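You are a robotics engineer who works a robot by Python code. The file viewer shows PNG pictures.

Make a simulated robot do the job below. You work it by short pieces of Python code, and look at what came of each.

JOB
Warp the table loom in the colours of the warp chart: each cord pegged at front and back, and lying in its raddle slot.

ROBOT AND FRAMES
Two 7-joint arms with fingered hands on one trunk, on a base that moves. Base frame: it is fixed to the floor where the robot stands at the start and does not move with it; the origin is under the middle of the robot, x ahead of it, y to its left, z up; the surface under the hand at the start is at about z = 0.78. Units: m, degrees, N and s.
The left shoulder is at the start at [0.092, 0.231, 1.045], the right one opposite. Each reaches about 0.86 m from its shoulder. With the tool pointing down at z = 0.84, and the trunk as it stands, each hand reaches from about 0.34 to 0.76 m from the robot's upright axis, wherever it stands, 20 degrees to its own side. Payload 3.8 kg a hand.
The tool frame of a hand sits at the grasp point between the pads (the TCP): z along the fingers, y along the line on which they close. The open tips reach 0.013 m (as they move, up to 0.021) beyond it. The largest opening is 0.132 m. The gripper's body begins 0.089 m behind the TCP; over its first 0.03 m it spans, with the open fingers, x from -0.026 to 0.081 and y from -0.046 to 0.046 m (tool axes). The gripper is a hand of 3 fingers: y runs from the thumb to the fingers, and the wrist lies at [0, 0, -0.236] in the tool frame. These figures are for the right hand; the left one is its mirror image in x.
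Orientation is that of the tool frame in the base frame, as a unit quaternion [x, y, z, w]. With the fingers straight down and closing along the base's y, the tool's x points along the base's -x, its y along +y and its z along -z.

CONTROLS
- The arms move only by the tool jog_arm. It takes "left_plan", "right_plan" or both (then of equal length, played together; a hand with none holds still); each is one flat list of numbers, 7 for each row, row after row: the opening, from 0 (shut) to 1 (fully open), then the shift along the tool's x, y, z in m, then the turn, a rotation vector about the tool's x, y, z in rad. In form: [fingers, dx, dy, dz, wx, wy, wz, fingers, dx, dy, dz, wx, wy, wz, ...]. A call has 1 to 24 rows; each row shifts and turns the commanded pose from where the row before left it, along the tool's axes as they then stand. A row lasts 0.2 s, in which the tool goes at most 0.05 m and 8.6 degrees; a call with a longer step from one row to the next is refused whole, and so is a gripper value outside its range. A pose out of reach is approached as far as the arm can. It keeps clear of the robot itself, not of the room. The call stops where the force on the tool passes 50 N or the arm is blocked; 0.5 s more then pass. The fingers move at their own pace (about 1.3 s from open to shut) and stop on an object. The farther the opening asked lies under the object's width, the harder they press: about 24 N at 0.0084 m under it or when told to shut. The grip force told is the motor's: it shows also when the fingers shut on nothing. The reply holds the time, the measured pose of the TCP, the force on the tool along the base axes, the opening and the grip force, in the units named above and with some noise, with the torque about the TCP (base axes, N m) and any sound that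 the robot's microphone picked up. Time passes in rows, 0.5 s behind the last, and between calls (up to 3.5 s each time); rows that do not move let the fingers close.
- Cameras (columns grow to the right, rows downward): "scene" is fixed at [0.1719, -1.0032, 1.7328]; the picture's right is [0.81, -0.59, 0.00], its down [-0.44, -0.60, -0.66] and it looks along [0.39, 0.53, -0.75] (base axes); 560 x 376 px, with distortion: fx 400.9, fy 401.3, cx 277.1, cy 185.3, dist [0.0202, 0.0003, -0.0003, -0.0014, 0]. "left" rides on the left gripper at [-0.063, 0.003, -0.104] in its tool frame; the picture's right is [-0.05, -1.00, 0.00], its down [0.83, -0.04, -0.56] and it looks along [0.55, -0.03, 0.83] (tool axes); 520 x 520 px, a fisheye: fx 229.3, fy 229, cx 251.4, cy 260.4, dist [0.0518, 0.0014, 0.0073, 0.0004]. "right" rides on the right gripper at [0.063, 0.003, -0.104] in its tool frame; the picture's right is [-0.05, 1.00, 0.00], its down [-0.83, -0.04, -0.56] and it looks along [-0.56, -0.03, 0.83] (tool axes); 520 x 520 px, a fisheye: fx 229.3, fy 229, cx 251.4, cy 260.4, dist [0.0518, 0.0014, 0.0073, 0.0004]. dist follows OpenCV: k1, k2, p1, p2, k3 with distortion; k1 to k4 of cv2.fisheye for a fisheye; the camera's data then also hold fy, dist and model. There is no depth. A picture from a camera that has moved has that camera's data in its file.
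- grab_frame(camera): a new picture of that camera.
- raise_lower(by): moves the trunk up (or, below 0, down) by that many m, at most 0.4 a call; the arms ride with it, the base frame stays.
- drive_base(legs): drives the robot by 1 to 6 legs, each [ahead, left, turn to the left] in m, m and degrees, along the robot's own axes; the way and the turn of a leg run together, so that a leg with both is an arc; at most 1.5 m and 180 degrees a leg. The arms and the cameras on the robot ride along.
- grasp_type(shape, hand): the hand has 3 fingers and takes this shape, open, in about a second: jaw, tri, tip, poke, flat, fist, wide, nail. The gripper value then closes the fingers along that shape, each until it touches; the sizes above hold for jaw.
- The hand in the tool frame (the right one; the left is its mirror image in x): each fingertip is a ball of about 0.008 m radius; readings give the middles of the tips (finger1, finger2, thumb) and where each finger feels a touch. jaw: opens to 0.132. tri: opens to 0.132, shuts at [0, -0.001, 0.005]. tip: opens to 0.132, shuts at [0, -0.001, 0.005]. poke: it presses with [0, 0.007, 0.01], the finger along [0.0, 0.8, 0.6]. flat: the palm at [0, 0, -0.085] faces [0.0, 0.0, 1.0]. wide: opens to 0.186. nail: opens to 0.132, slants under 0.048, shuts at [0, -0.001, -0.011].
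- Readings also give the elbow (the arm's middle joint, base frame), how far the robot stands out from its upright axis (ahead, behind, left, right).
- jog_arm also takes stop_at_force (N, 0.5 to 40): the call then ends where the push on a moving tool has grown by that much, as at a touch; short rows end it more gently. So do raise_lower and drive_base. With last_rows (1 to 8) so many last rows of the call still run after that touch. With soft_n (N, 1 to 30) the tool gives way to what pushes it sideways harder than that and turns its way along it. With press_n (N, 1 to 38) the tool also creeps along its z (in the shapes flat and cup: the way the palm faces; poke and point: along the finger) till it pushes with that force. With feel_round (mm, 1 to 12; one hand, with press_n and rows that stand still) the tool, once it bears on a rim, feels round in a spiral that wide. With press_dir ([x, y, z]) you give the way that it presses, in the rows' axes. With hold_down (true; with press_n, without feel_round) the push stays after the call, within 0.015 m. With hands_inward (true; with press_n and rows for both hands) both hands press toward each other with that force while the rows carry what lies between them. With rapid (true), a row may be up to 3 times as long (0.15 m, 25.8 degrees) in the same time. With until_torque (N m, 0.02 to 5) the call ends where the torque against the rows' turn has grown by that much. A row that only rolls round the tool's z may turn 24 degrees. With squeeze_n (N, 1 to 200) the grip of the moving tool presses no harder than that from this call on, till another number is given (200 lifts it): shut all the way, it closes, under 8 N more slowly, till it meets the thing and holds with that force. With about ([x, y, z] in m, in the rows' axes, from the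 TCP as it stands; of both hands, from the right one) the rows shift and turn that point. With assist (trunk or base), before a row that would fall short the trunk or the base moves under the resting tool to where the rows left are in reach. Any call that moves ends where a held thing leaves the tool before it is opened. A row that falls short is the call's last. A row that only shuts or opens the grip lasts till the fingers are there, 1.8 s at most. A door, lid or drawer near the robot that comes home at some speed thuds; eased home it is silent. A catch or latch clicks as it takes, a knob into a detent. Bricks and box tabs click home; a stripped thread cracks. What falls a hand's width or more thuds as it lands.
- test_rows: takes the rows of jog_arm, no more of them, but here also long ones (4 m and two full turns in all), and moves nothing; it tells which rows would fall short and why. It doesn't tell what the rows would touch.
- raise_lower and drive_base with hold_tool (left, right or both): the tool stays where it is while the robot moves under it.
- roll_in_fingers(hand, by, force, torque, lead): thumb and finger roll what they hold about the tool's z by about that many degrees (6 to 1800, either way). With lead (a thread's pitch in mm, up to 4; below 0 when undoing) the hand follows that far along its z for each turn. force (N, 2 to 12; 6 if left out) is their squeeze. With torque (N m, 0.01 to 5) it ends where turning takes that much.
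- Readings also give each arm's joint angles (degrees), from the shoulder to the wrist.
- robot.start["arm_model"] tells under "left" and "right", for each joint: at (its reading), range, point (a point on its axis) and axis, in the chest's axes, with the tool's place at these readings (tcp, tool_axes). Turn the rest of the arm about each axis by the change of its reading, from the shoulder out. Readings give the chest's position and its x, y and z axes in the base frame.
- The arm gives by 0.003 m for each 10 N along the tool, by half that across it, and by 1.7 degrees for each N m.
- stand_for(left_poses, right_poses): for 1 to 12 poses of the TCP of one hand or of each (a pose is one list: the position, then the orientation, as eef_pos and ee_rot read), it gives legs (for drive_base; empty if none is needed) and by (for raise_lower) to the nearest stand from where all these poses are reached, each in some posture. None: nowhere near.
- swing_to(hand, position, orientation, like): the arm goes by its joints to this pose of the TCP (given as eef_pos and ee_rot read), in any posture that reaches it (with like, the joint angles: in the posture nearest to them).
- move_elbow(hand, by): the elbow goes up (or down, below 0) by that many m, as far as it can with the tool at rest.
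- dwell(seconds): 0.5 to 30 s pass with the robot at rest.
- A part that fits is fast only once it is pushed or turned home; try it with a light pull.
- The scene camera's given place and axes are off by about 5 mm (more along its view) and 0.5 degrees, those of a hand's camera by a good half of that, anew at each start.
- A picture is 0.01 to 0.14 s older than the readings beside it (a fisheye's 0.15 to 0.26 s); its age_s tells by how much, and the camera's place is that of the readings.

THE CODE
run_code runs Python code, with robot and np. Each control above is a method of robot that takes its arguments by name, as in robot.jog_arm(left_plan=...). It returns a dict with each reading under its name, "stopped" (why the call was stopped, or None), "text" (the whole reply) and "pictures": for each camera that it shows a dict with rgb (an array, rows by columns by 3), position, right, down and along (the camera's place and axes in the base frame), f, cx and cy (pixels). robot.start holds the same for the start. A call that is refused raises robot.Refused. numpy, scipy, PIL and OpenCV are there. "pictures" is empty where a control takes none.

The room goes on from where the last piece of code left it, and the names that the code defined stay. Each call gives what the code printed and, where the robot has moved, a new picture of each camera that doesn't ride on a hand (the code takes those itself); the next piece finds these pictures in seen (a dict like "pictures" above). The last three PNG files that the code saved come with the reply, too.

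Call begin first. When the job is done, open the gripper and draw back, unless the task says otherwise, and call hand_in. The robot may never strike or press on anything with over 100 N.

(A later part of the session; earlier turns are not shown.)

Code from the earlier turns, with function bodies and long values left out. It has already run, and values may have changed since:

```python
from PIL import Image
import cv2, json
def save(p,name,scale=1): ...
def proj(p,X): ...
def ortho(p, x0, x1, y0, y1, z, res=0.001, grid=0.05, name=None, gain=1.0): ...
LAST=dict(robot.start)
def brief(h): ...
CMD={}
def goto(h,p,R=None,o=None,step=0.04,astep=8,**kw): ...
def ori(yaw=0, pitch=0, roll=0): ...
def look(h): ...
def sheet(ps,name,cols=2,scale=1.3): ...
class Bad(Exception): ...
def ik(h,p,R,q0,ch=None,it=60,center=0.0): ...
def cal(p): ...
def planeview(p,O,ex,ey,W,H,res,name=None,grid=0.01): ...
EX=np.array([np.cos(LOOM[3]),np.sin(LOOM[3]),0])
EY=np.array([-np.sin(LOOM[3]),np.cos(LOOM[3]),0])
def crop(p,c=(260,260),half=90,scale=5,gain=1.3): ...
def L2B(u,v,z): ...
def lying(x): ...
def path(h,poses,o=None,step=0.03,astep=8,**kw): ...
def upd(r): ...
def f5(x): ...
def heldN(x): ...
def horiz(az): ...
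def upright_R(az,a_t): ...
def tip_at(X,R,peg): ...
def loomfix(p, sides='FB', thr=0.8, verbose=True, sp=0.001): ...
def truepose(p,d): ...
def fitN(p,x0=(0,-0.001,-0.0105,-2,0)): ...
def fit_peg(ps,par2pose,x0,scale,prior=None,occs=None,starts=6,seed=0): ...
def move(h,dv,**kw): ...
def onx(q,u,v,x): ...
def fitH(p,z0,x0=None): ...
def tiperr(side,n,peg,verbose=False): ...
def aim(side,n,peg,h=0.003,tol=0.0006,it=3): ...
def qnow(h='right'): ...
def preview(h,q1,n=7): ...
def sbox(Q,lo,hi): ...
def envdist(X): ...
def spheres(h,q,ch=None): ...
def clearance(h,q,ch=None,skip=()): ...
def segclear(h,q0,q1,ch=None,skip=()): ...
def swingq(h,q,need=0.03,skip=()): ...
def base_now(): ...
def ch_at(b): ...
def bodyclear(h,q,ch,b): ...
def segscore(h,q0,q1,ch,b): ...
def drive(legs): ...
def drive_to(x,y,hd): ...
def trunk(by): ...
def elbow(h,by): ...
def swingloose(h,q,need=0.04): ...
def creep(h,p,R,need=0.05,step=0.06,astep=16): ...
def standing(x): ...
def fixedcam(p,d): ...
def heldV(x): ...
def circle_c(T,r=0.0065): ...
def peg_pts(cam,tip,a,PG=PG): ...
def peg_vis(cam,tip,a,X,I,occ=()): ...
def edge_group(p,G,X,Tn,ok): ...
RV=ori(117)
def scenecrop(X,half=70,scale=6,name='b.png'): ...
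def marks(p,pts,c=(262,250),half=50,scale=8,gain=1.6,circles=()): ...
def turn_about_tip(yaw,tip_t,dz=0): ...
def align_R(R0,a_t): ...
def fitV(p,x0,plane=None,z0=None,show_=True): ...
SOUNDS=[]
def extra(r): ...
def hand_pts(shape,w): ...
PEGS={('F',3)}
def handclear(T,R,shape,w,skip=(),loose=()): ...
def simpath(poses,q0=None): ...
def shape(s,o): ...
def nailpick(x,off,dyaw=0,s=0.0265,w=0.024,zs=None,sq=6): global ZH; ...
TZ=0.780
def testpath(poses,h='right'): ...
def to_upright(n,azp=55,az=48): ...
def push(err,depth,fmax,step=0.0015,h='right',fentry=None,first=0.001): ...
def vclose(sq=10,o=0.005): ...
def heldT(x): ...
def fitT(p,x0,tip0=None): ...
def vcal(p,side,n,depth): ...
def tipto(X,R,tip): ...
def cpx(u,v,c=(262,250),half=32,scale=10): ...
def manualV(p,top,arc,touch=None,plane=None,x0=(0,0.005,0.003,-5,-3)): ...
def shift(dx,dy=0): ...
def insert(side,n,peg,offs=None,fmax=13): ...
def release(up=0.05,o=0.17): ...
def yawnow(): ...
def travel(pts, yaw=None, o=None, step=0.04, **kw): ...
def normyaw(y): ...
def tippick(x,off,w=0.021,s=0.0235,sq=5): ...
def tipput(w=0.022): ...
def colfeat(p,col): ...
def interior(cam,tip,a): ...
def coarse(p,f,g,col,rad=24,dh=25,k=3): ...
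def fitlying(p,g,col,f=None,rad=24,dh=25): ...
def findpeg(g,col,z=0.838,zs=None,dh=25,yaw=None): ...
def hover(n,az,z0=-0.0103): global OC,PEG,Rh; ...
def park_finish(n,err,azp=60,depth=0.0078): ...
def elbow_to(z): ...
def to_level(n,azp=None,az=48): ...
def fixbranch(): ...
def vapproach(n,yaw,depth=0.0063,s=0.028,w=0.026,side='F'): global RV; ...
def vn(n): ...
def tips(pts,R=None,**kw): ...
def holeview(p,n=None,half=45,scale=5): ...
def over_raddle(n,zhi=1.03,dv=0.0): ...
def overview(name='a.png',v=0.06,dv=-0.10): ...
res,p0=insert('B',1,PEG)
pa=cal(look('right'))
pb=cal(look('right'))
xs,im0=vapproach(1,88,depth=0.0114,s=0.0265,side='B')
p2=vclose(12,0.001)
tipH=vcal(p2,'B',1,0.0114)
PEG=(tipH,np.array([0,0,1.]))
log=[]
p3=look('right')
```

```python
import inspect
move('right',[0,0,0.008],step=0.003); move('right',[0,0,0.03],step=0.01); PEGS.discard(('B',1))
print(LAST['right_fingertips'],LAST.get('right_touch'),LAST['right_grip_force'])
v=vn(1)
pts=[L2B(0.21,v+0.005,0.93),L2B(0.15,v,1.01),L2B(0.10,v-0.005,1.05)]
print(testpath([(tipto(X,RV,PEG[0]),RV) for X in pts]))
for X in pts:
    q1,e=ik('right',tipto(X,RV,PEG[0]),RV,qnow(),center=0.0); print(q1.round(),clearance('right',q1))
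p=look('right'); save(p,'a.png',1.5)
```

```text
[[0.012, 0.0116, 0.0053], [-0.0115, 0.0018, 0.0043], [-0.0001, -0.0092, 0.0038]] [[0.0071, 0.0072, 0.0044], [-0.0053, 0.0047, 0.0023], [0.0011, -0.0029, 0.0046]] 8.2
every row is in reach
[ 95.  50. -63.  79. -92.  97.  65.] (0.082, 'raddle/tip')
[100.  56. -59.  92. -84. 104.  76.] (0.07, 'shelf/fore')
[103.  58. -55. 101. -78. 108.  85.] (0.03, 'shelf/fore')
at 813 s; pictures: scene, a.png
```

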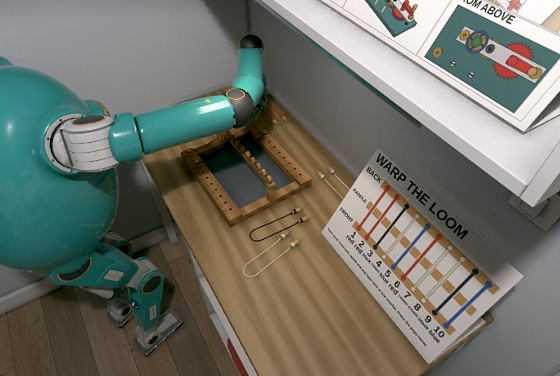

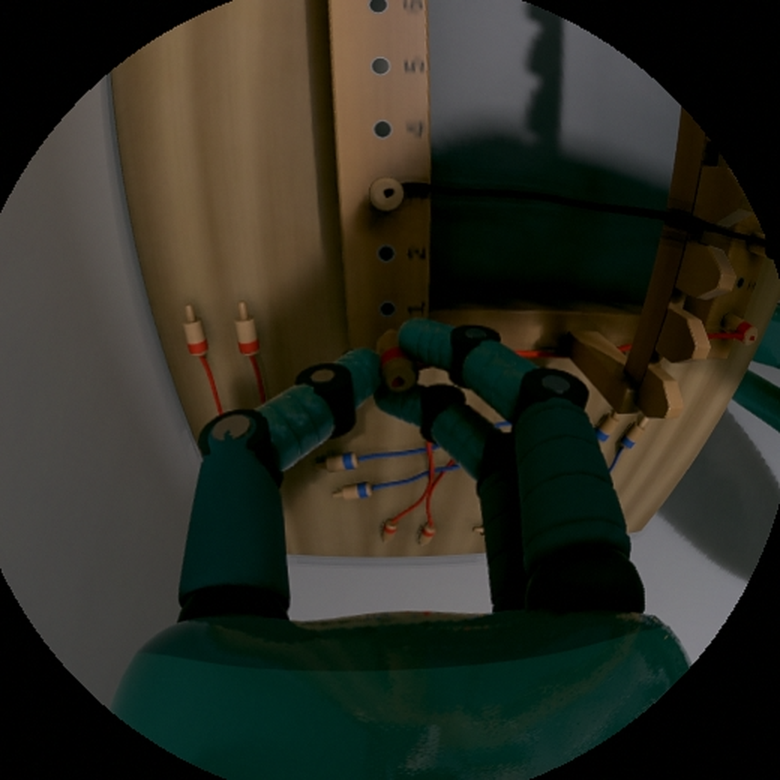

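```python
pts=[L2B(0.21,v+0.005,0.93),L2B(0.15,v+0.003,1.0),L2B(0.08,v-0.003,1.04)]
for X in pts:
    q1,e=ik('right',tipto(X,RV,PEG[0]),RV,qnow(),center=0.0); print(q1.round(),clearance('right',q1))
tips(pts,step=0.02)
p=look('right'); print(LAST['right_fingertips'],LAST.get('right_touch'),LAST['right_grip_force'],LAST['right_mean force'], clearance('right',qnow()))
save(p,'a.png',1.5); scenecrop(L2B(0.1,0.1,0.9),half=70,scale=6)
```

```text
[ 95.  50. -63.  79. -92.  97.  65.] (0.082, 'raddle/tip')
[ 99.  55. -59.  92. -85. 103.  76.] (0.08, 'shelf/fore')
[102.  59. -55. 106. -77. 107.  89.] (0.04, 'shelf/fore')
[[0.012, 0.0116, 0.0053], [-0.0115, 0.0018, 0.0043], [-0.0001, -0.0092, 0.0038]] [[0.0066, 0.0076, 0.0052], [-0.0048, 0.0037, 0.0026], [0.0003, -0.0027, 0.0042]] 8.5 [-0.05, 0.2, 0.03] (0.041, 'shelf/fore')
at 819 s; pictures: scene, a.png, b.png
```

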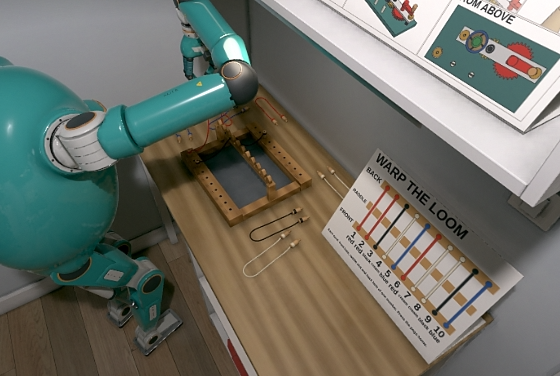

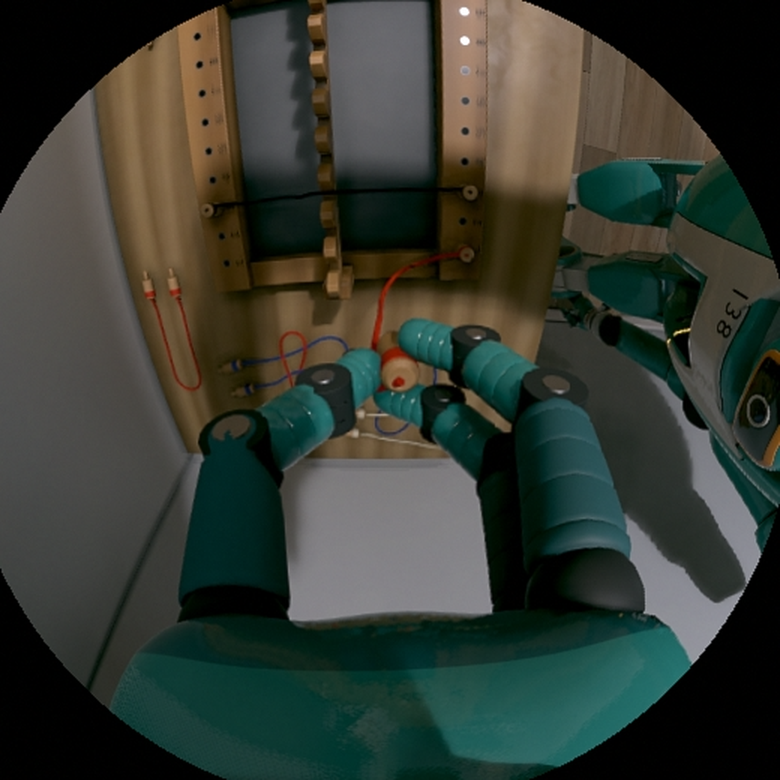

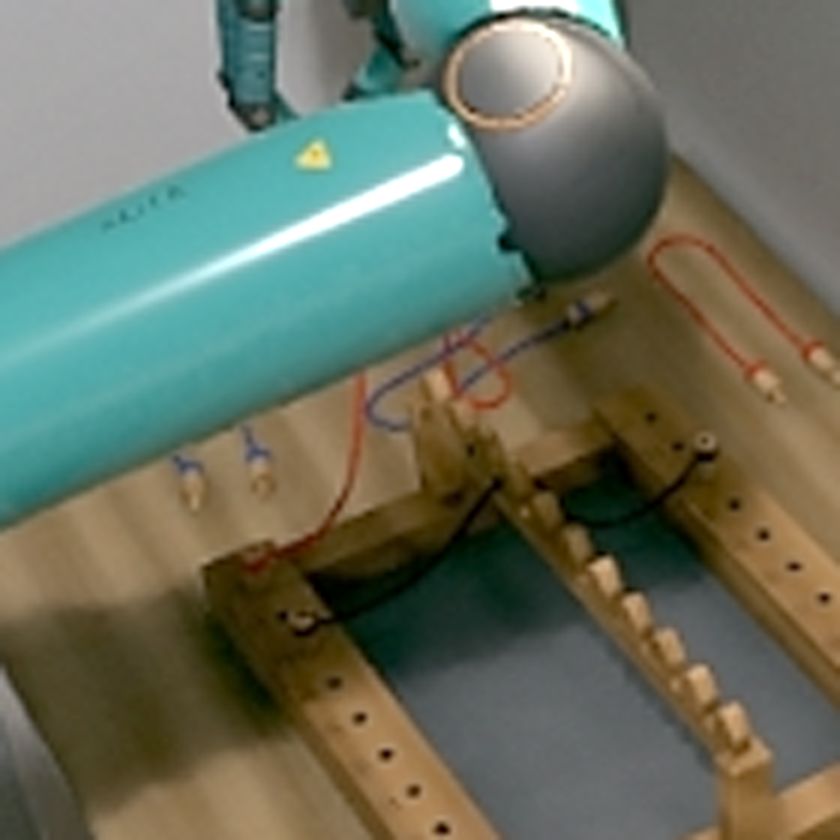

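```python
pts=[L2B(0.14,v-0.004,1.015),L2B(0.19,v-0.004,0.99),L2B(0.23,v-0.004,0.955)]
for X in pts:
    q1,e=ik('right',tipto(X,RV,PEG[0]),RV,qnow(),center=0.0); print(q1.round(),clearance('right',q1))
tips(pts,step=0.012)
p=cal(look('right')); print(LAST['right_fingertips'],LAST.get('right_touch'),LAST['right_grip_force'],LAST['right_mean force'], clearance('right',qnow()))
c=proj(p,L2B(0.125,vn(1),0.89)); print(c)
im=crop(p,c,90,5,1.8); Image.fromarray(im).save('a.png'); scenecrop(L2B(0.1,0.1,0.9),half=50,scale=8)
```

```text
[105.  59. -65.  95. -79. 100.  77.] (0.065, 'shelf/fore')
[103.  55. -67.  83. -84.  99.  68.] (0.09, 'shelf/fore')
[100.  51. -69.  73. -87.  96.  60.] (0.113, 'bwall/knuckle')
[[0.012, 0.0116, 0.0053], [-0.0115, 0.0018, 0.0043], [-0.0001, -0.0092, 0.0038]] [[0.0074, 0.0075, 0.005], [-0.0053, 0.0039, 0.003], [0.0001, -0.0023, 0.004]] 8.2 [0.24, 0.48, 0.21] (0.112, 'raddle/tip')
[366.2909 198.7163]
at 823 s; pictures: scene, a.png, b.png
```

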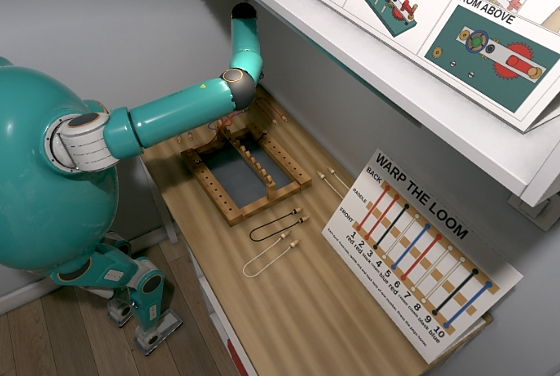

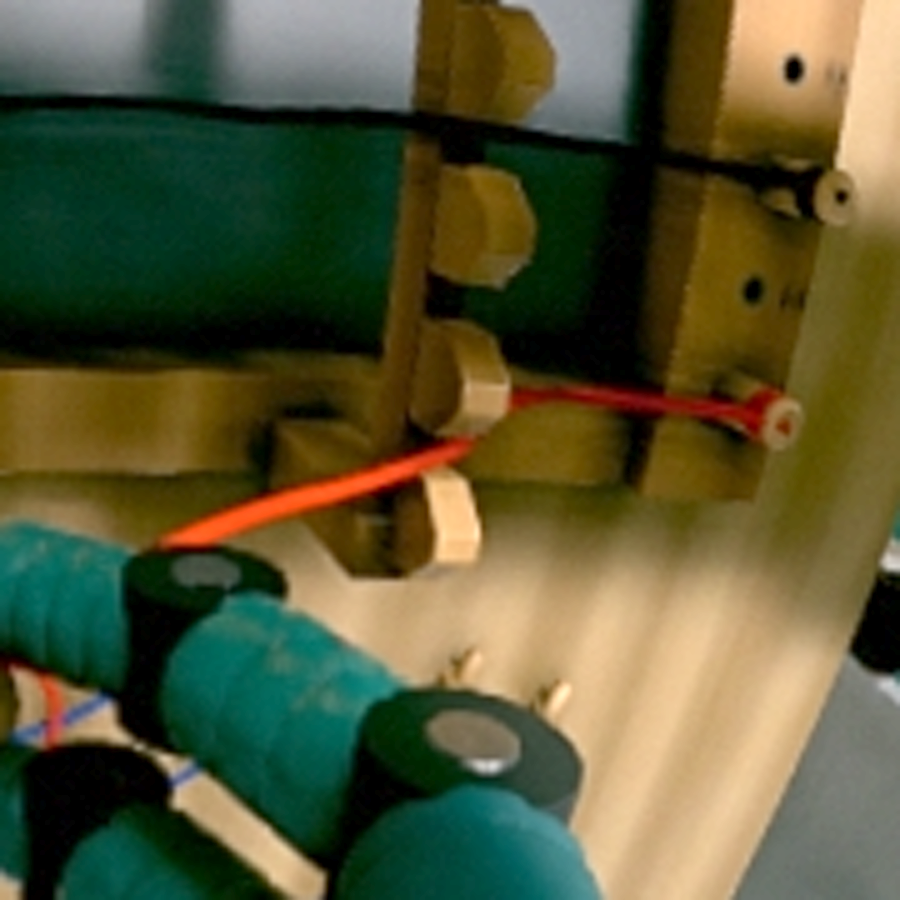

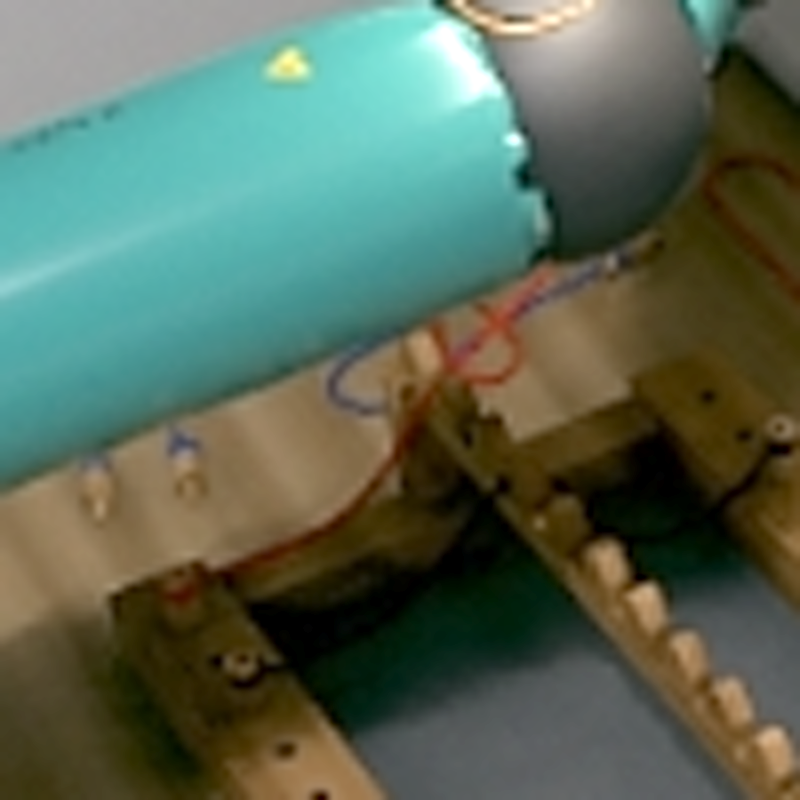

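```python
tips([L2B(0.255,v-0.002,0.91),L2B(0.258,v,0.865),L2B(0.25,v,0.837)],step=0.012)
tips([L2B(0.25,v,0.826)],step=0.005,stop_at_force=2.5)
err,p=tiperr('B',1,PEG); print(LAST['right_fingertips'],LAST.get('right_touch'),LAST['right_grip_force'],LAST['right_mean force'])
sheet([holeview(p),cv2.resize(p['rgb'],(450,450))],'a.png',scale=1.3); scenecrop(L2B(0.1,0.1,0.9),half=50,scale=8)
```

```text
tip-hole mm [ 1.3 -2.1  3.5] axis [-0.001 -0.001 -1.   ] ['B2', 'B4', 'B5']
[[0.012, 0.0116, 0.0053], [-0.0115, 0.0018, 0.0043], [-0.0001, -0.0092, 0.0038]] [[0.0067, 0.0084, 0.0053], [-0.0047, 0.0045, 0.0037], [0.0008, -0.0022, 0.0037]] 8.3 [0.16, -0.45, -0.33]
at 827 s; pictures: scene, a.png, b.png
```

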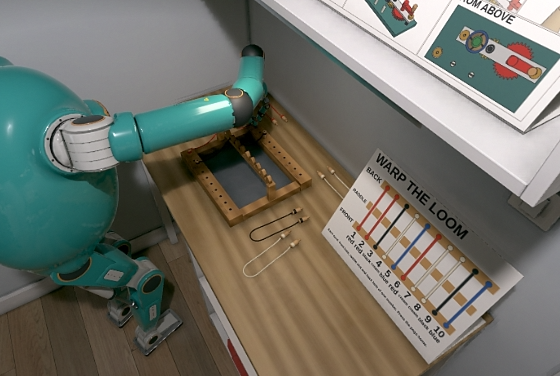

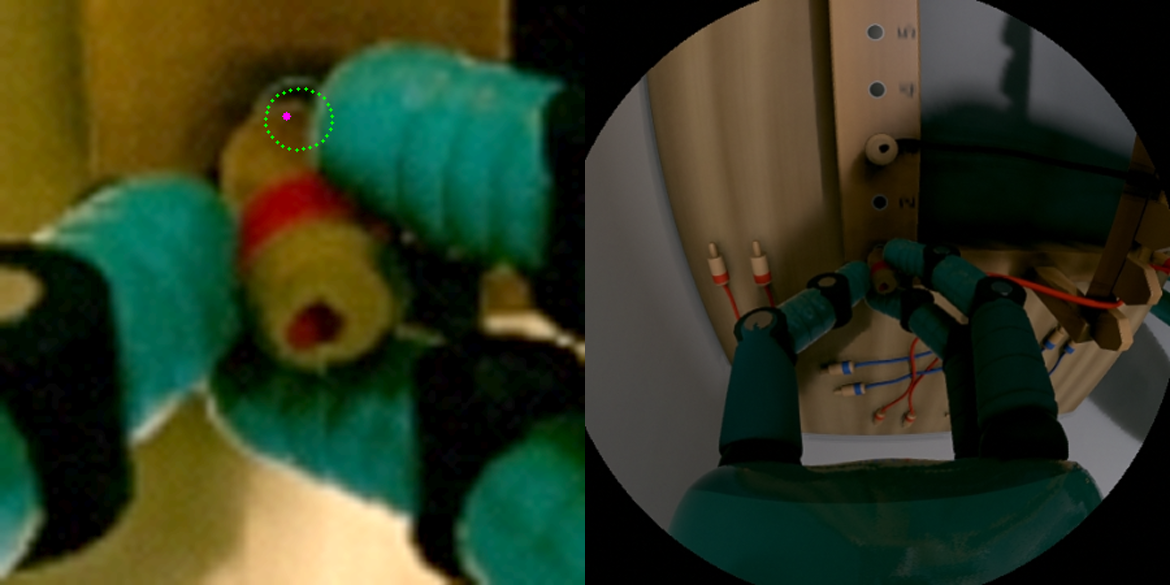

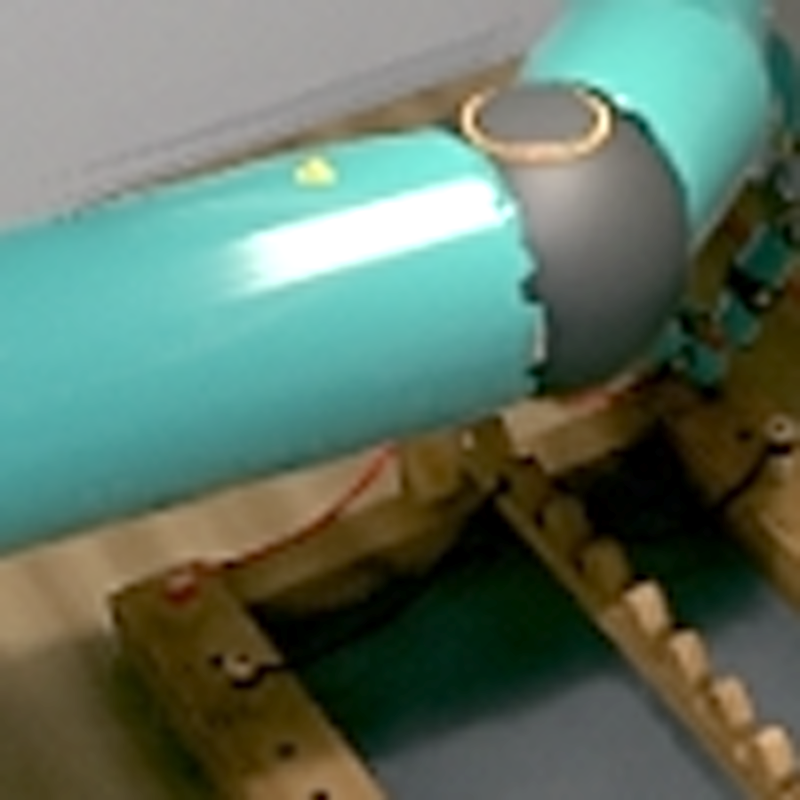

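```python
res,p0=insert('B',1,PEG)
p=look('right'); print(res,LAST['right_fingertips'],LAST['right_grip_force'],SOUNDS[-3:])
if res=='snap':
    release(0.05); PEGS.add(('B',1)); p=overview(v=0.06)
else:
    sheet([holeview(p0),cv2.resize(crop(p,(260,250),45,5,2),(450,450))],'a.png')
```

```text
tip-hole mm [ 1.3 -2.1  3.6] axis [-0.001 -0.001 -1.   ] ['B2', 'B4', 'B5']
tip-hole mm [0.3 0.6 2.2] axis [-0.001 -0.001 -1.   ] ['B2', 'B4', 'B5']
tip-hole mm [-0.2 -0.4  3.2] axis [-0.002 -0.002 -1.   ] ['B2', 'B4', 'B5']
(0, 0) 0.7:[0.4, -0.2, 0.3] 1.7:[-0.1, -0.8, 0.7] 2.7:[-0.2, -0.5, 1.9] 3.7:[-0.0, -0.7, 2.5]
heard: snap
snap 6:[0.5, -0.9, 3.3] 8:[-0.1, -1.1, 5.3] 10:[0.1, -1.5, 6.7] 12:[0.9, -2.0, 9.9] 14:[1.3, -0.6, 5.3]
snap [[0.012, 0.0116, 0.0053], [-0.0115, 0.0018, 0.0043], [0.0006, -0.0095, 0.0034]] 11.6 ['heard: snap', 'heard: pop', 'heard: snap']
at 848 s; pictures: scene, a.png
```

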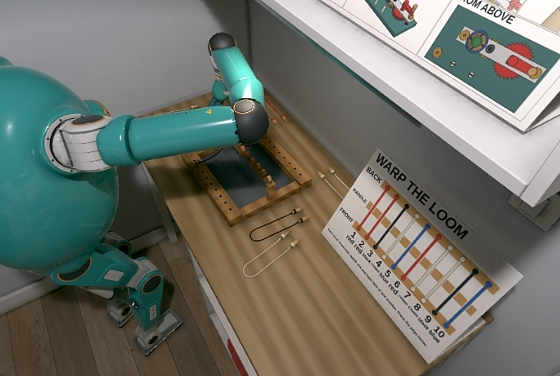

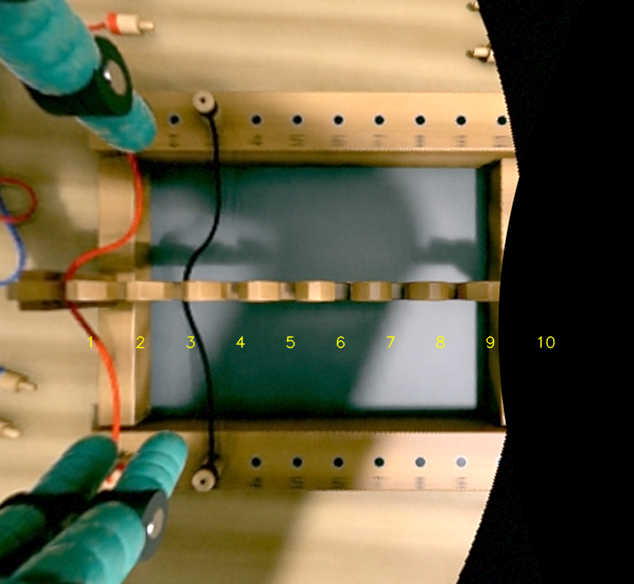

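```python
def okpose(P,R):
    q1,e=ik('right',np.array(P,float),R,qnow(),center=0.0); return q1.round(),np.round(e,4),clearance('right',q1)
for P in ([0.60,0.05,0.96],[0.58,0.13,0.90],[0.70,0.10,0.90]):
    print(okpose(P,ori(87)))
print(testpath([(np.array(P),ori(87)) for P in ([0.60,0.05,0.97],[0.58,0.13,0.90],[0.70,0.10,0.90])]))
```

```text
(array([102.,  39., -69.,  90., -88.,  94.,  90.]), np.float64(0.0), (0.09, 'raddle/tip'))
(array([101.,  24., -73.,  77., -94.,  89.,  92.]), np.float64(0.0), (0.094, 'lwall/fore'))
(array([102.,  21., -72.,  48., -93.,  88.,  66.]), np.float64(0.0), (0.107, 'table/tip'))
every row is in reach
at 848 s; pictures: scene
```

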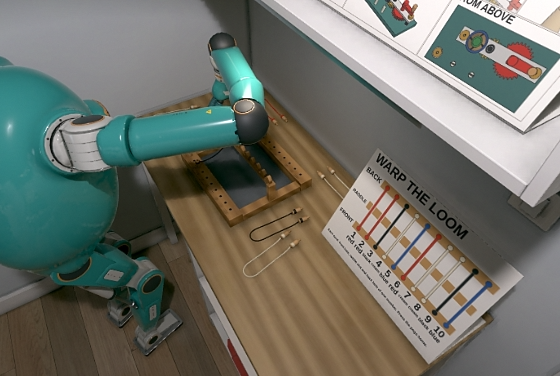

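```python
travel([[0.60,0.05,0.965],[0.585,0.13,0.87]],87,o=0.9)
pa=cal(look('right'))
travel([0.72,0.11,0.87],87)
pb=cal(look('right')); print(clearance('right',qnow()),clearance('left',qnow('left')))
def br(im,g=0.75): return (255*np.clip(im/np.percentile(im,99),0,1)**g).astype(np.uint8)
Image.fromarray(br(ortho(pa,0.46,0.70,0.0,0.28,TZ+0.003,res=0.0003))).save('a.png')
Image.fromarray(br(ortho(pb,0.60,0.86,-0.01,0.25,TZ+0.003,res=0.0003))).save('b.png')
```

```text
(0.075, 'table/tip') (0.073, 'lwall/knuckle')
at 852 s; pictures: scene, a.png, b.png
```

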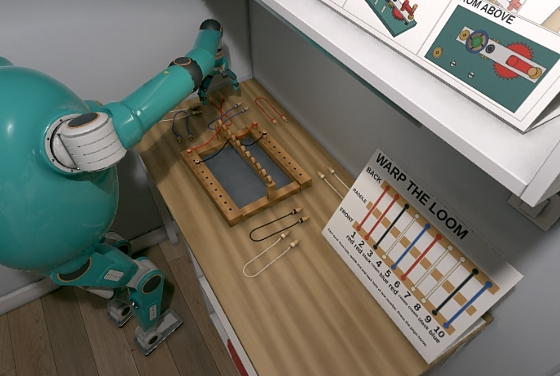

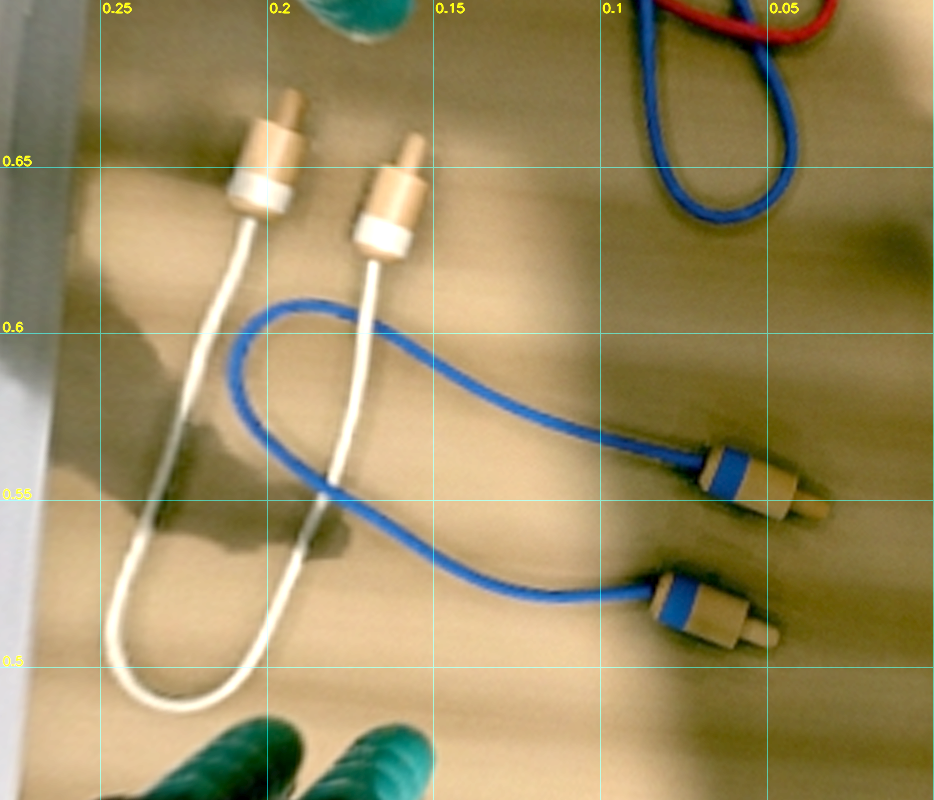

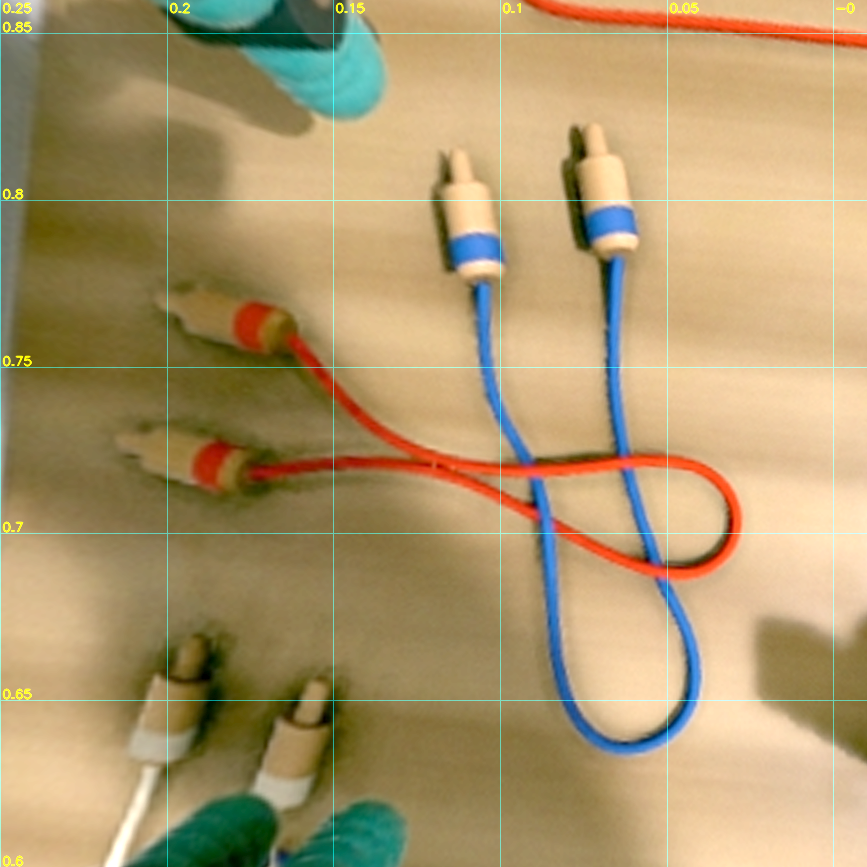

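```python
travel([[0.66,0.10,0.92],[0.56,0.07,0.92]],150,o=0.16)
shape('tip',0.16)
print(okpose([0.52,0.06,0.84],ori(251)))
travel([0.52,0.06,0.90],251)
x,off,im=findpeg([0.517,0.068,251],'blue')
Image.fromarray(im).save('a.png')
tip,a=lying(x); T=tip-0.0235*a; T[2]=TZ+0.013
print(handclear(T,ori(x[2]),'tip',0.021,loose=[([0.555,0.055],251)])); brief('right')
```

```text
(array([ 95.,  34., -80., 101., -98.,  82., -59.]), np.float64(0.0), (0.047, 'table/tip'))
peg [  0.5188   0.0669 245.8305] score 1.23 1.60
(0.0, 'loose0')
right p [0.5131 0.0583 0.8387] z [-0.002 -0.001 -1.   ] y [ 0.944 -0.329 -0.001] F [0.4, 0.3, 0.4] w 0.021 g 0.1 q [93.0, 34.2, -79.0, 103.2, -99.2, 83.1, -57.4] elb [0.5559, -0.2361, 1.1144]
at 860 s; pictures: scene, a.png
```

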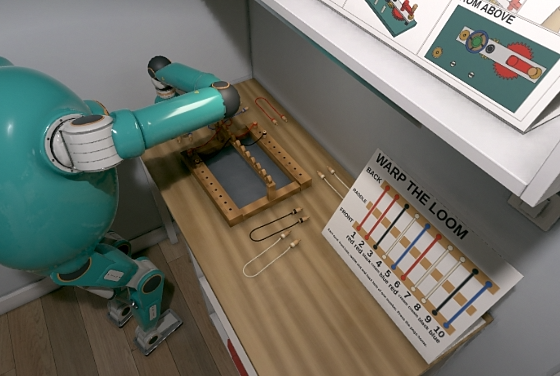

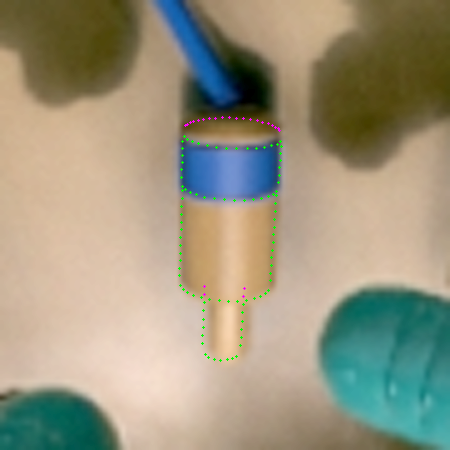

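```python
tippick(x,off,w=0.020)
P=CMD['right'][0]; travel([0.46,0.075,P[2]],245,step=0.015); print(LAST['right_fingertips'],LAST.get('right_touch'))
tipput()
shape('nail',0.18)
x,off,im=findpeg([0.459,0.072,245],'blue',z=0.825)
tip,a=lying(x); T=tip-0.0265*a; T[2]=TZ-0.002
print(handclear(T,ori(x[2]),'nail',0.024,loose=[([0.555,0.055],251)])); brief('right')
Image.fromarray(im).save('a.png')
```

```text
touch at 0.7951
[[0.0122, 0.0133, 0.0059], [-0.012, 0.0134, 0.0065], [-0.0004, -0.0138, 0.0046]] [[0.0114, 0.007, 0.0066], [-0.0114, 0.0072, 0.006], [-0.0002, -0.0062, 0.0057]] 4.3
[[0.0122, 0.0133, 0.0059], [-0.012, 0.0134, 0.0065], [-0.0004, -0.0138, 0.0046]] [[0.0112, 0.0073, 0.0073], [-0.0107, 0.0067, 0.0059], [-0.0007, -0.006, 0.0058]]
peg [  0.4614   0.071  244.0205] score 1.36 1.69
(33.5, 'loose0')
right p [0.4559 0.0644 0.8261] z [ 0.004 -0.002 -1.   ] y [ 0.906 -0.423  0.004] F [-0.3, -0.1, 0.2] w 0.0233 g 0.1 q [91.7, 29.9, -80.4, 109.7, -103.1, 84.4, -40.8] elb [0.5489, -0.2147, 1.0994]
at 877 s; pictures: scene, a.png
```

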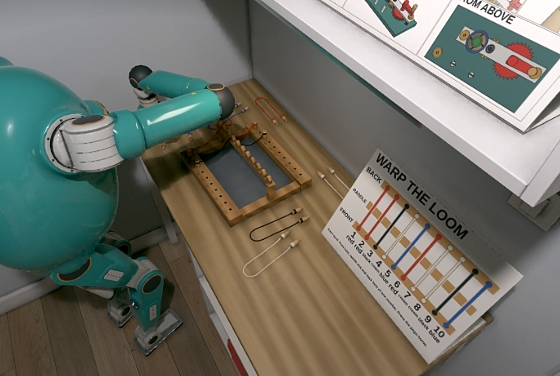

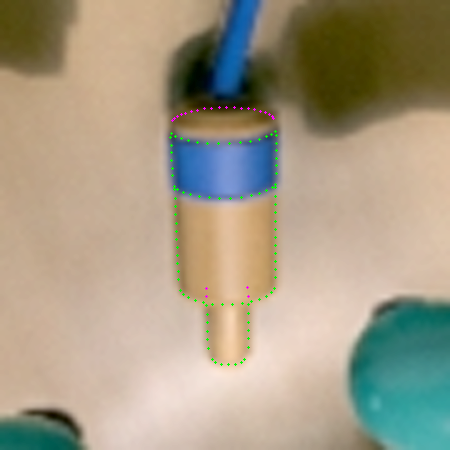

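```python
p=nailpick(x,off)
Image.fromarray(crop(p,(255,250),70,5,1.5)).save('a.png')
HP=[(np.array([0.47,0.11,0.95]),ori(240)),(np.array([0.47,0.12,1.05]),ori(235,20)),(np.array([0.46,0.10,1.16]),ori(235,50))]
print(testpath(HP))
q=qnow()
for P,R in HP:
    q,e=ik('right',P,R,q,center=0.0); print(q.round(),round(e,4),clearance('right',q))
```

```text
touch at 0.7770 None
[[0.0125, 0.0117, -0.0107], [-0.0119, 0.0115, -0.0117], [-0.0002, -0.015, -0.0138]] [[0.0099, 0.0086, -0.0096], [-0.0108, 0.0074, -0.0096], [-0.0002, -0.0087, -0.0102]] 5.5
[[0.0125, 0.0117, -0.0107], [-0.0119, 0.0118, -0.0108], [0.0002, -0.0157, -0.0122]] [[0.0084, 0.0065, -0.0099], [-0.011, 0.0058, -0.0113], [-0.001, -0.0083, -0.0102]] 4.0 0.0097
every row is in reach
[104.  27. -69. 101. -89.  94. -39.] 0.0 (0.095, 'lwall/cam')
[110.  35. -61. 116. -94.  90. -26.] 0.0 (0.084, 'shelf/fore')
[ 114.   47.  -52.  137. -109.   86.  -12.] 0.0 (0.058, 'shelf/fore')
at 884 s; pictures: scene, a.png
```

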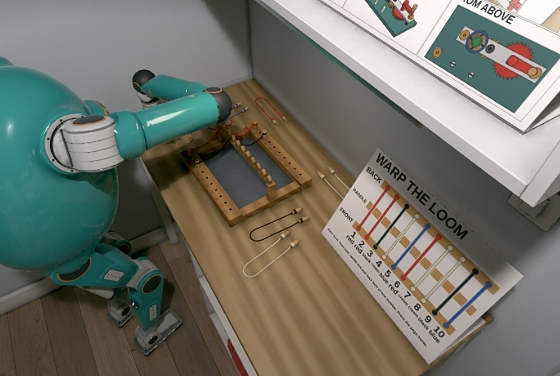

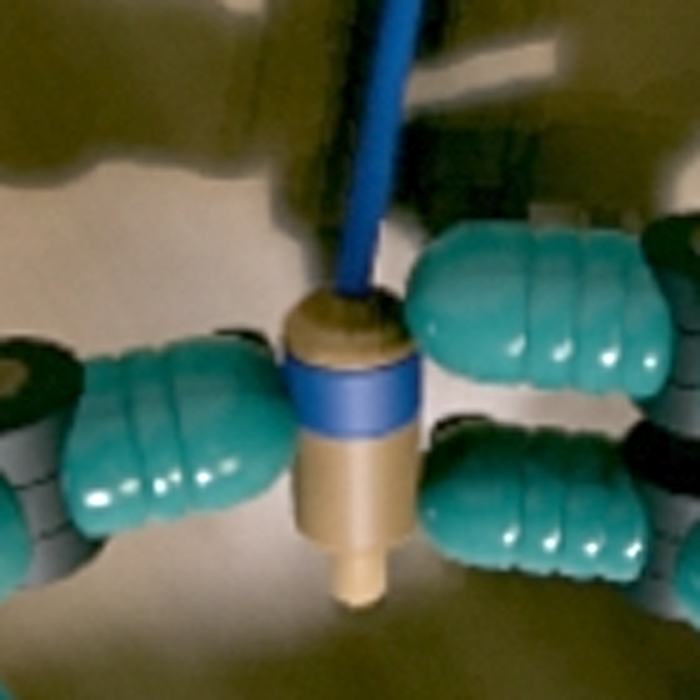

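```python
path('right',HP[:2],step=0.015,astep=4)
p=cal(look('right')); print(LAST['right_fingertips'],LAST.get('right_touch'),LAST['right_grip_force'],LAST['right_mean force']); brief('right')
Image.fromarray(br(cv2.resize(p['rgb'],None,fx=1.7,fy=1.7,interpolation=cv2.INTER_CUBIC))).save('a.png')
scenecrop([0.52,0.1,0.85],half=50,scale=8)
```

```text
[[0.0125, 0.0117, -0.0107], [-0.0119, 0.0118, -0.0108], [0.0002, -0.0157, -0.0122]] [[0.009, 0.0064, -0.0107], [-0.0103, 0.0058, -0.011], [-0.0002, -0.0071, -0.0101]] 4.2 [-0.32, -0.07, -0.21]
right p [0.4703 0.1192 1.0496] z [ 0.199  0.28  -0.939] y [ 0.817 -0.577  0.001] F [-1.0, -0.1, -0.9] w 0.0097 g 4.2 q [109.6, 34.9, -61.0, 116.0, -95.0, 90.6, -25.1] elb [0.5494, -0.2091, 1.2181]
at 890 s; pictures: scene, a.png, b.png
```

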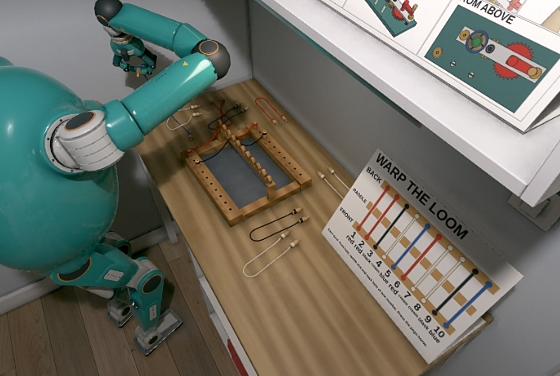

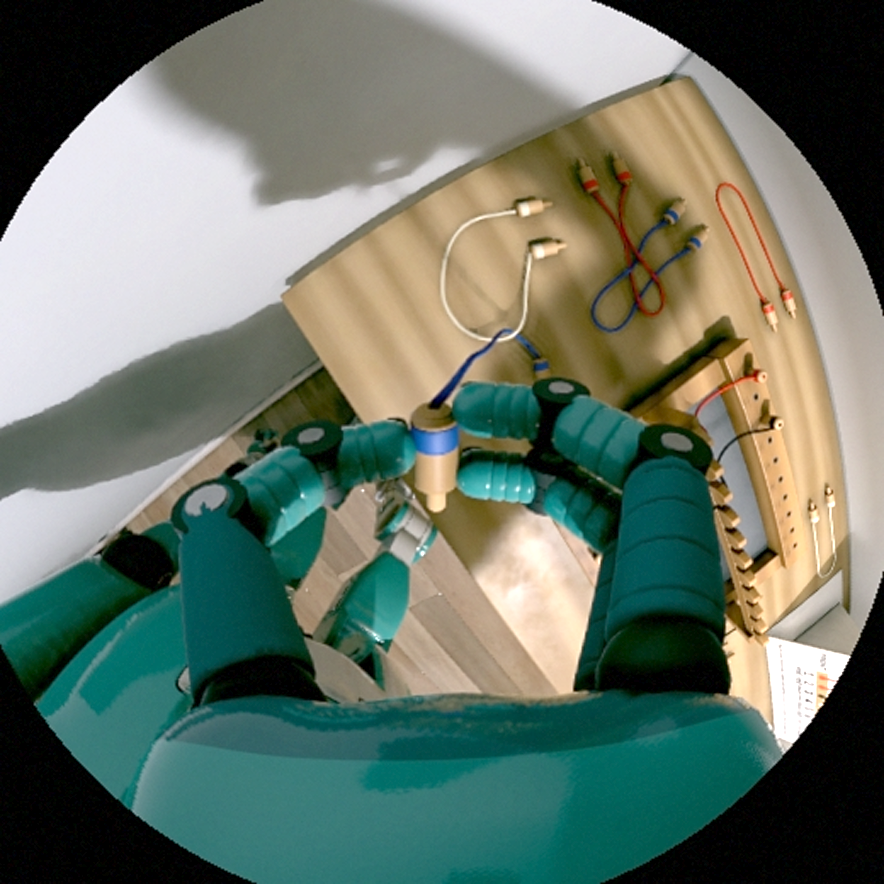

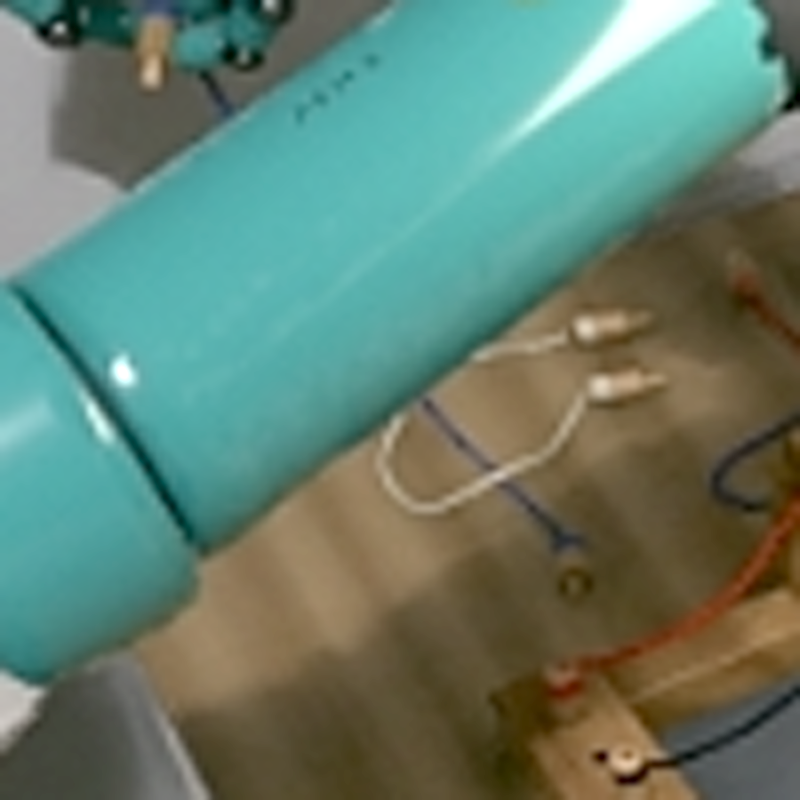

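```python
HP2=[(np.array([0.47,0.135,1.11]),ori(235,38)),(np.array([0.465,0.13,1.17]),ori(235,55))]
print(testpath(HP2)); q=qnow()
for P,R in HP2:
    q,e=ik('right',P,R,q,center=0.0); print(q.round(),round(e,4),clearance('right',q))
path('right',HP2,step=0.010,astep=3)
upd(robot.dwell(seconds=1.0))
p=cal(look('right')); print(LAST['right_fingertips'],LAST.get('right_touch'),LAST['right_grip_force'],LAST['right_mean force']); brief('right')
Image.fromarray(br(cv2.resize(p['rgb'],None,fx=1.7,fy=1.7,interpolation=cv2.INTER_CUBIC))).save('a.png')
scenecrop([0.52,0.1,0.85],half=50,scale=8)
```

```text
every row is in reach
[ 113.   39.  -57.  125. -106.   87.  -18.] 0.0 (0.07, 'shelf/fore')
[ 114.   43.  -54.  135. -117.   86.  -11.] 0.0 (0.063, 'shelf/fore')
[[0.0124, 0.012, -0.0108], [-0.0119, 0.0118, -0.0108], [0.0002, -0.0157, -0.0122]] [[0.0088, 0.006, -0.0092], [-0.0109, 0.0059, -0.0091], [-0.0003, -0.0074, -0.0101]] 4.1 [-0.18, 0.2, 0.02]
right p [0.4651 0.1297 1.1692] z [ 0.474  0.671 -0.57 ] y [ 0.817 -0.577  0.001] F [0.1, -0.5, 0.3] w 0.009 g 4.1 q [113.4, 42.6, -53.1, 135.1, -117.6, 87.1, -10.8] elb [0.5442, -0.2492, 1.2519]
at 897 s; pictures: scene, a.png, b.png
```

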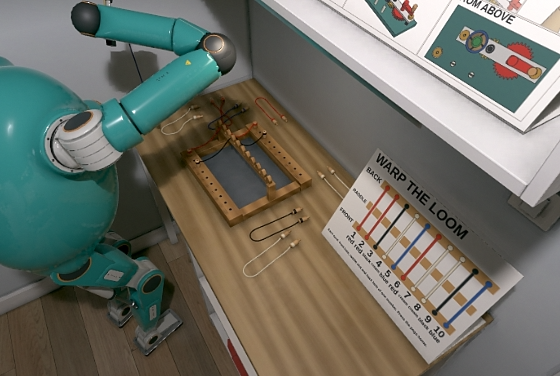

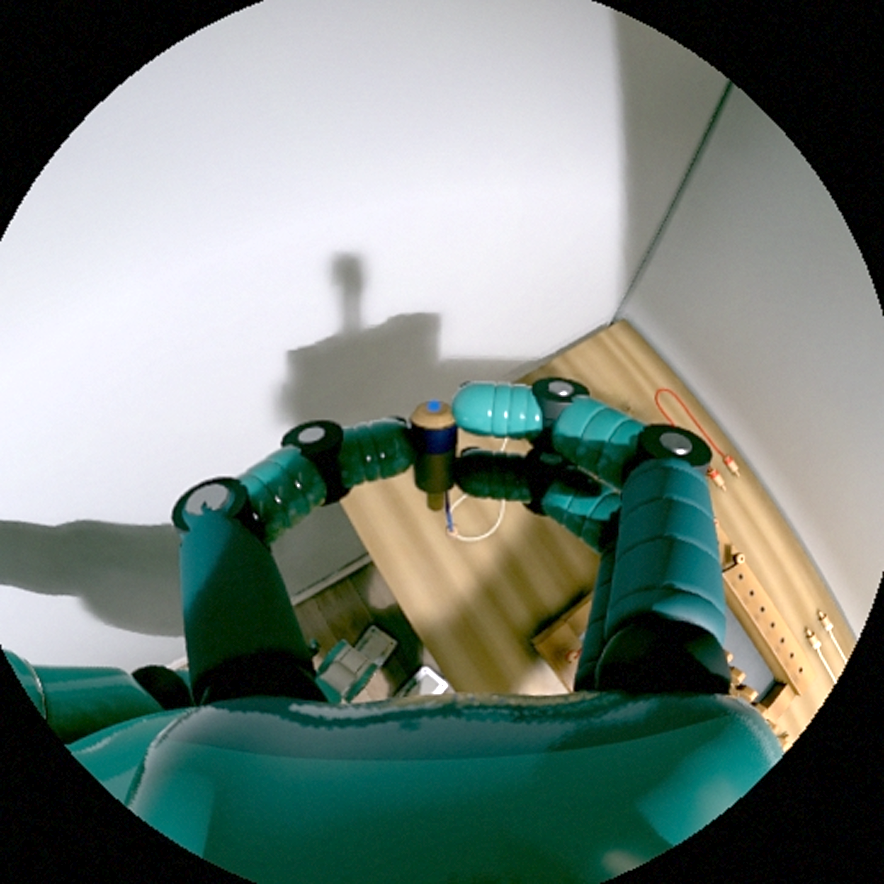

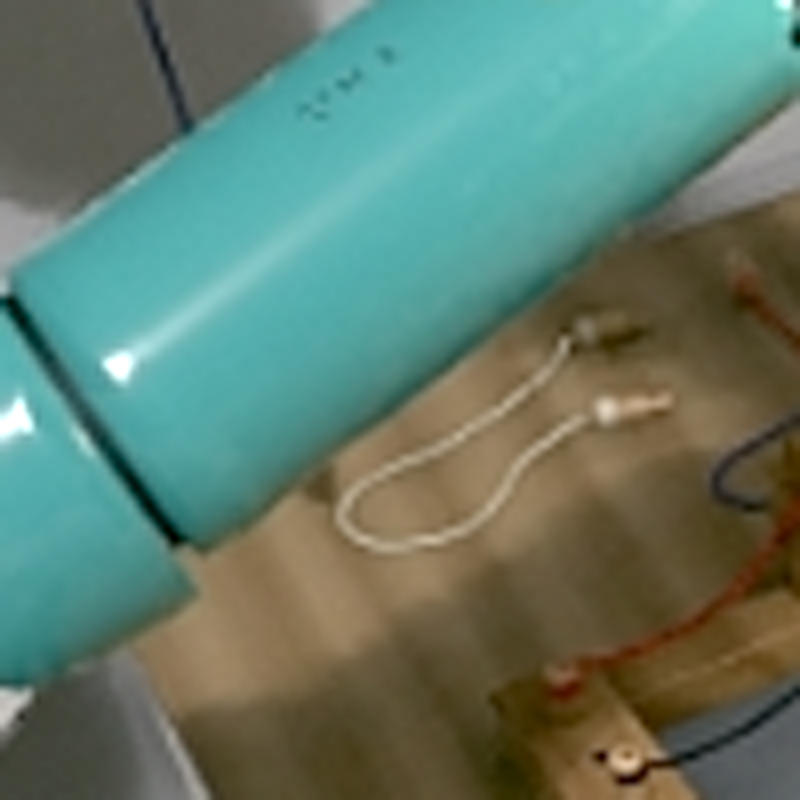

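```python
shift(-0.05)
def check(poses):
    print(testpath(poses)); q=qnow()
    for P,R in poses:
        q,e=ik('right',np.array(P,float),R,q,center=0.0); print(np.round(P,3),q.round(),round(e,4),clearance('right',q))
LP=[(np.array([0.44,0.06,1.16]),ori(235,50)),(np.array([0.44,0.045,1.125]),ori(235,40)),(np.array([0.435,-0.03,1.09]),ori(235,25)),(np.array([0.43,-0.10,1.03]),ori(235,10)),(np.array([0.43,-0.15,0.93]),ori(235))]
check(LP)
```

```text
base [0.0733, -0.043, 14.7] (0.076, 'lwall/knuckle')
every row is in reach
[0.44 0.06 1.16] [ 107.   57.  -47.  140. -106.   83.  -20.] 0.0 (0.073, 'shelf/fore')
[0.44  0.045 1.125] [106.  56. -49. 137. -99.  85. -23.] 0.0 (0.075, 'shelf/fore')
[ 0.435 -0.03   1.09 ] [103.  65. -47. 138. -83.  88. -32.] 0.0 (0.069, 'shelf/fore')
[ 0.43 -0.1   1.03] [ 95.  72. -50. 139. -77.  92. -40.] 0.0 (0.092, 'shelf/fore')
[ 0.43 -0.15  0.93] [ 82.  74. -59. 140. -88.  90. -46.] 0.0 (0.105, 'frame/tip')
at 900 s; pictures: scene
```

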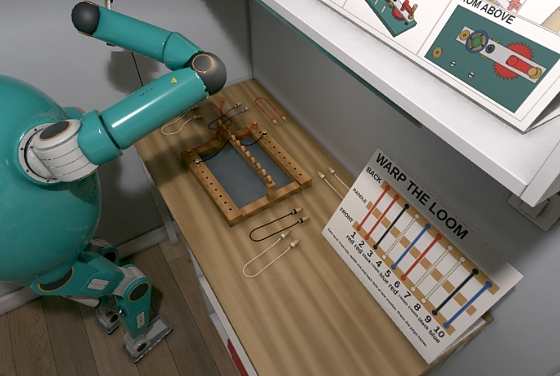

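```python
path('right',LP[:1],step=0.012,astep=3); upd(robot.dwell(seconds=1.5))
path('right',LP[1:],step=0.012,astep=4)
p=cal(look('right')); print(LAST['right_fingertips'],LAST.get('right_touch'),LAST['right_grip_force'],LAST['right_mean force']); brief('right')
Image.fromarray(br(cv2.resize(p['rgb'],None,fx=1.7,fy=1.7,interpolation=cv2.INTER_CUBIC))).save('a.png')
```

```text
[[0.0122, 0.0118, -0.011], [-0.0123, 0.0118, -0.0105], [0.0002, -0.0157, -0.0122]] [[0.0084, 0.0058, -0.0094], [-0.0102, 0.0047, -0.0101], [-0.0001, -0.0083, -0.0098]] 4.1 [0.09, -0.21, -0.41]
right p [ 0.4308 -0.1514  0.9293] z [ 0.005 -0.002 -1.   ] y [ 0.822 -0.57   0.005] F [0.1, 0.3, 0.0] w 0.0097 g 4.1 q [82.0, 73.8, -58.9, 139.8, -88.3, 90.5, -45.9] elb [0.4479, -0.4501, 1.1616]
at 911 s; pictures: scene, a.png
```

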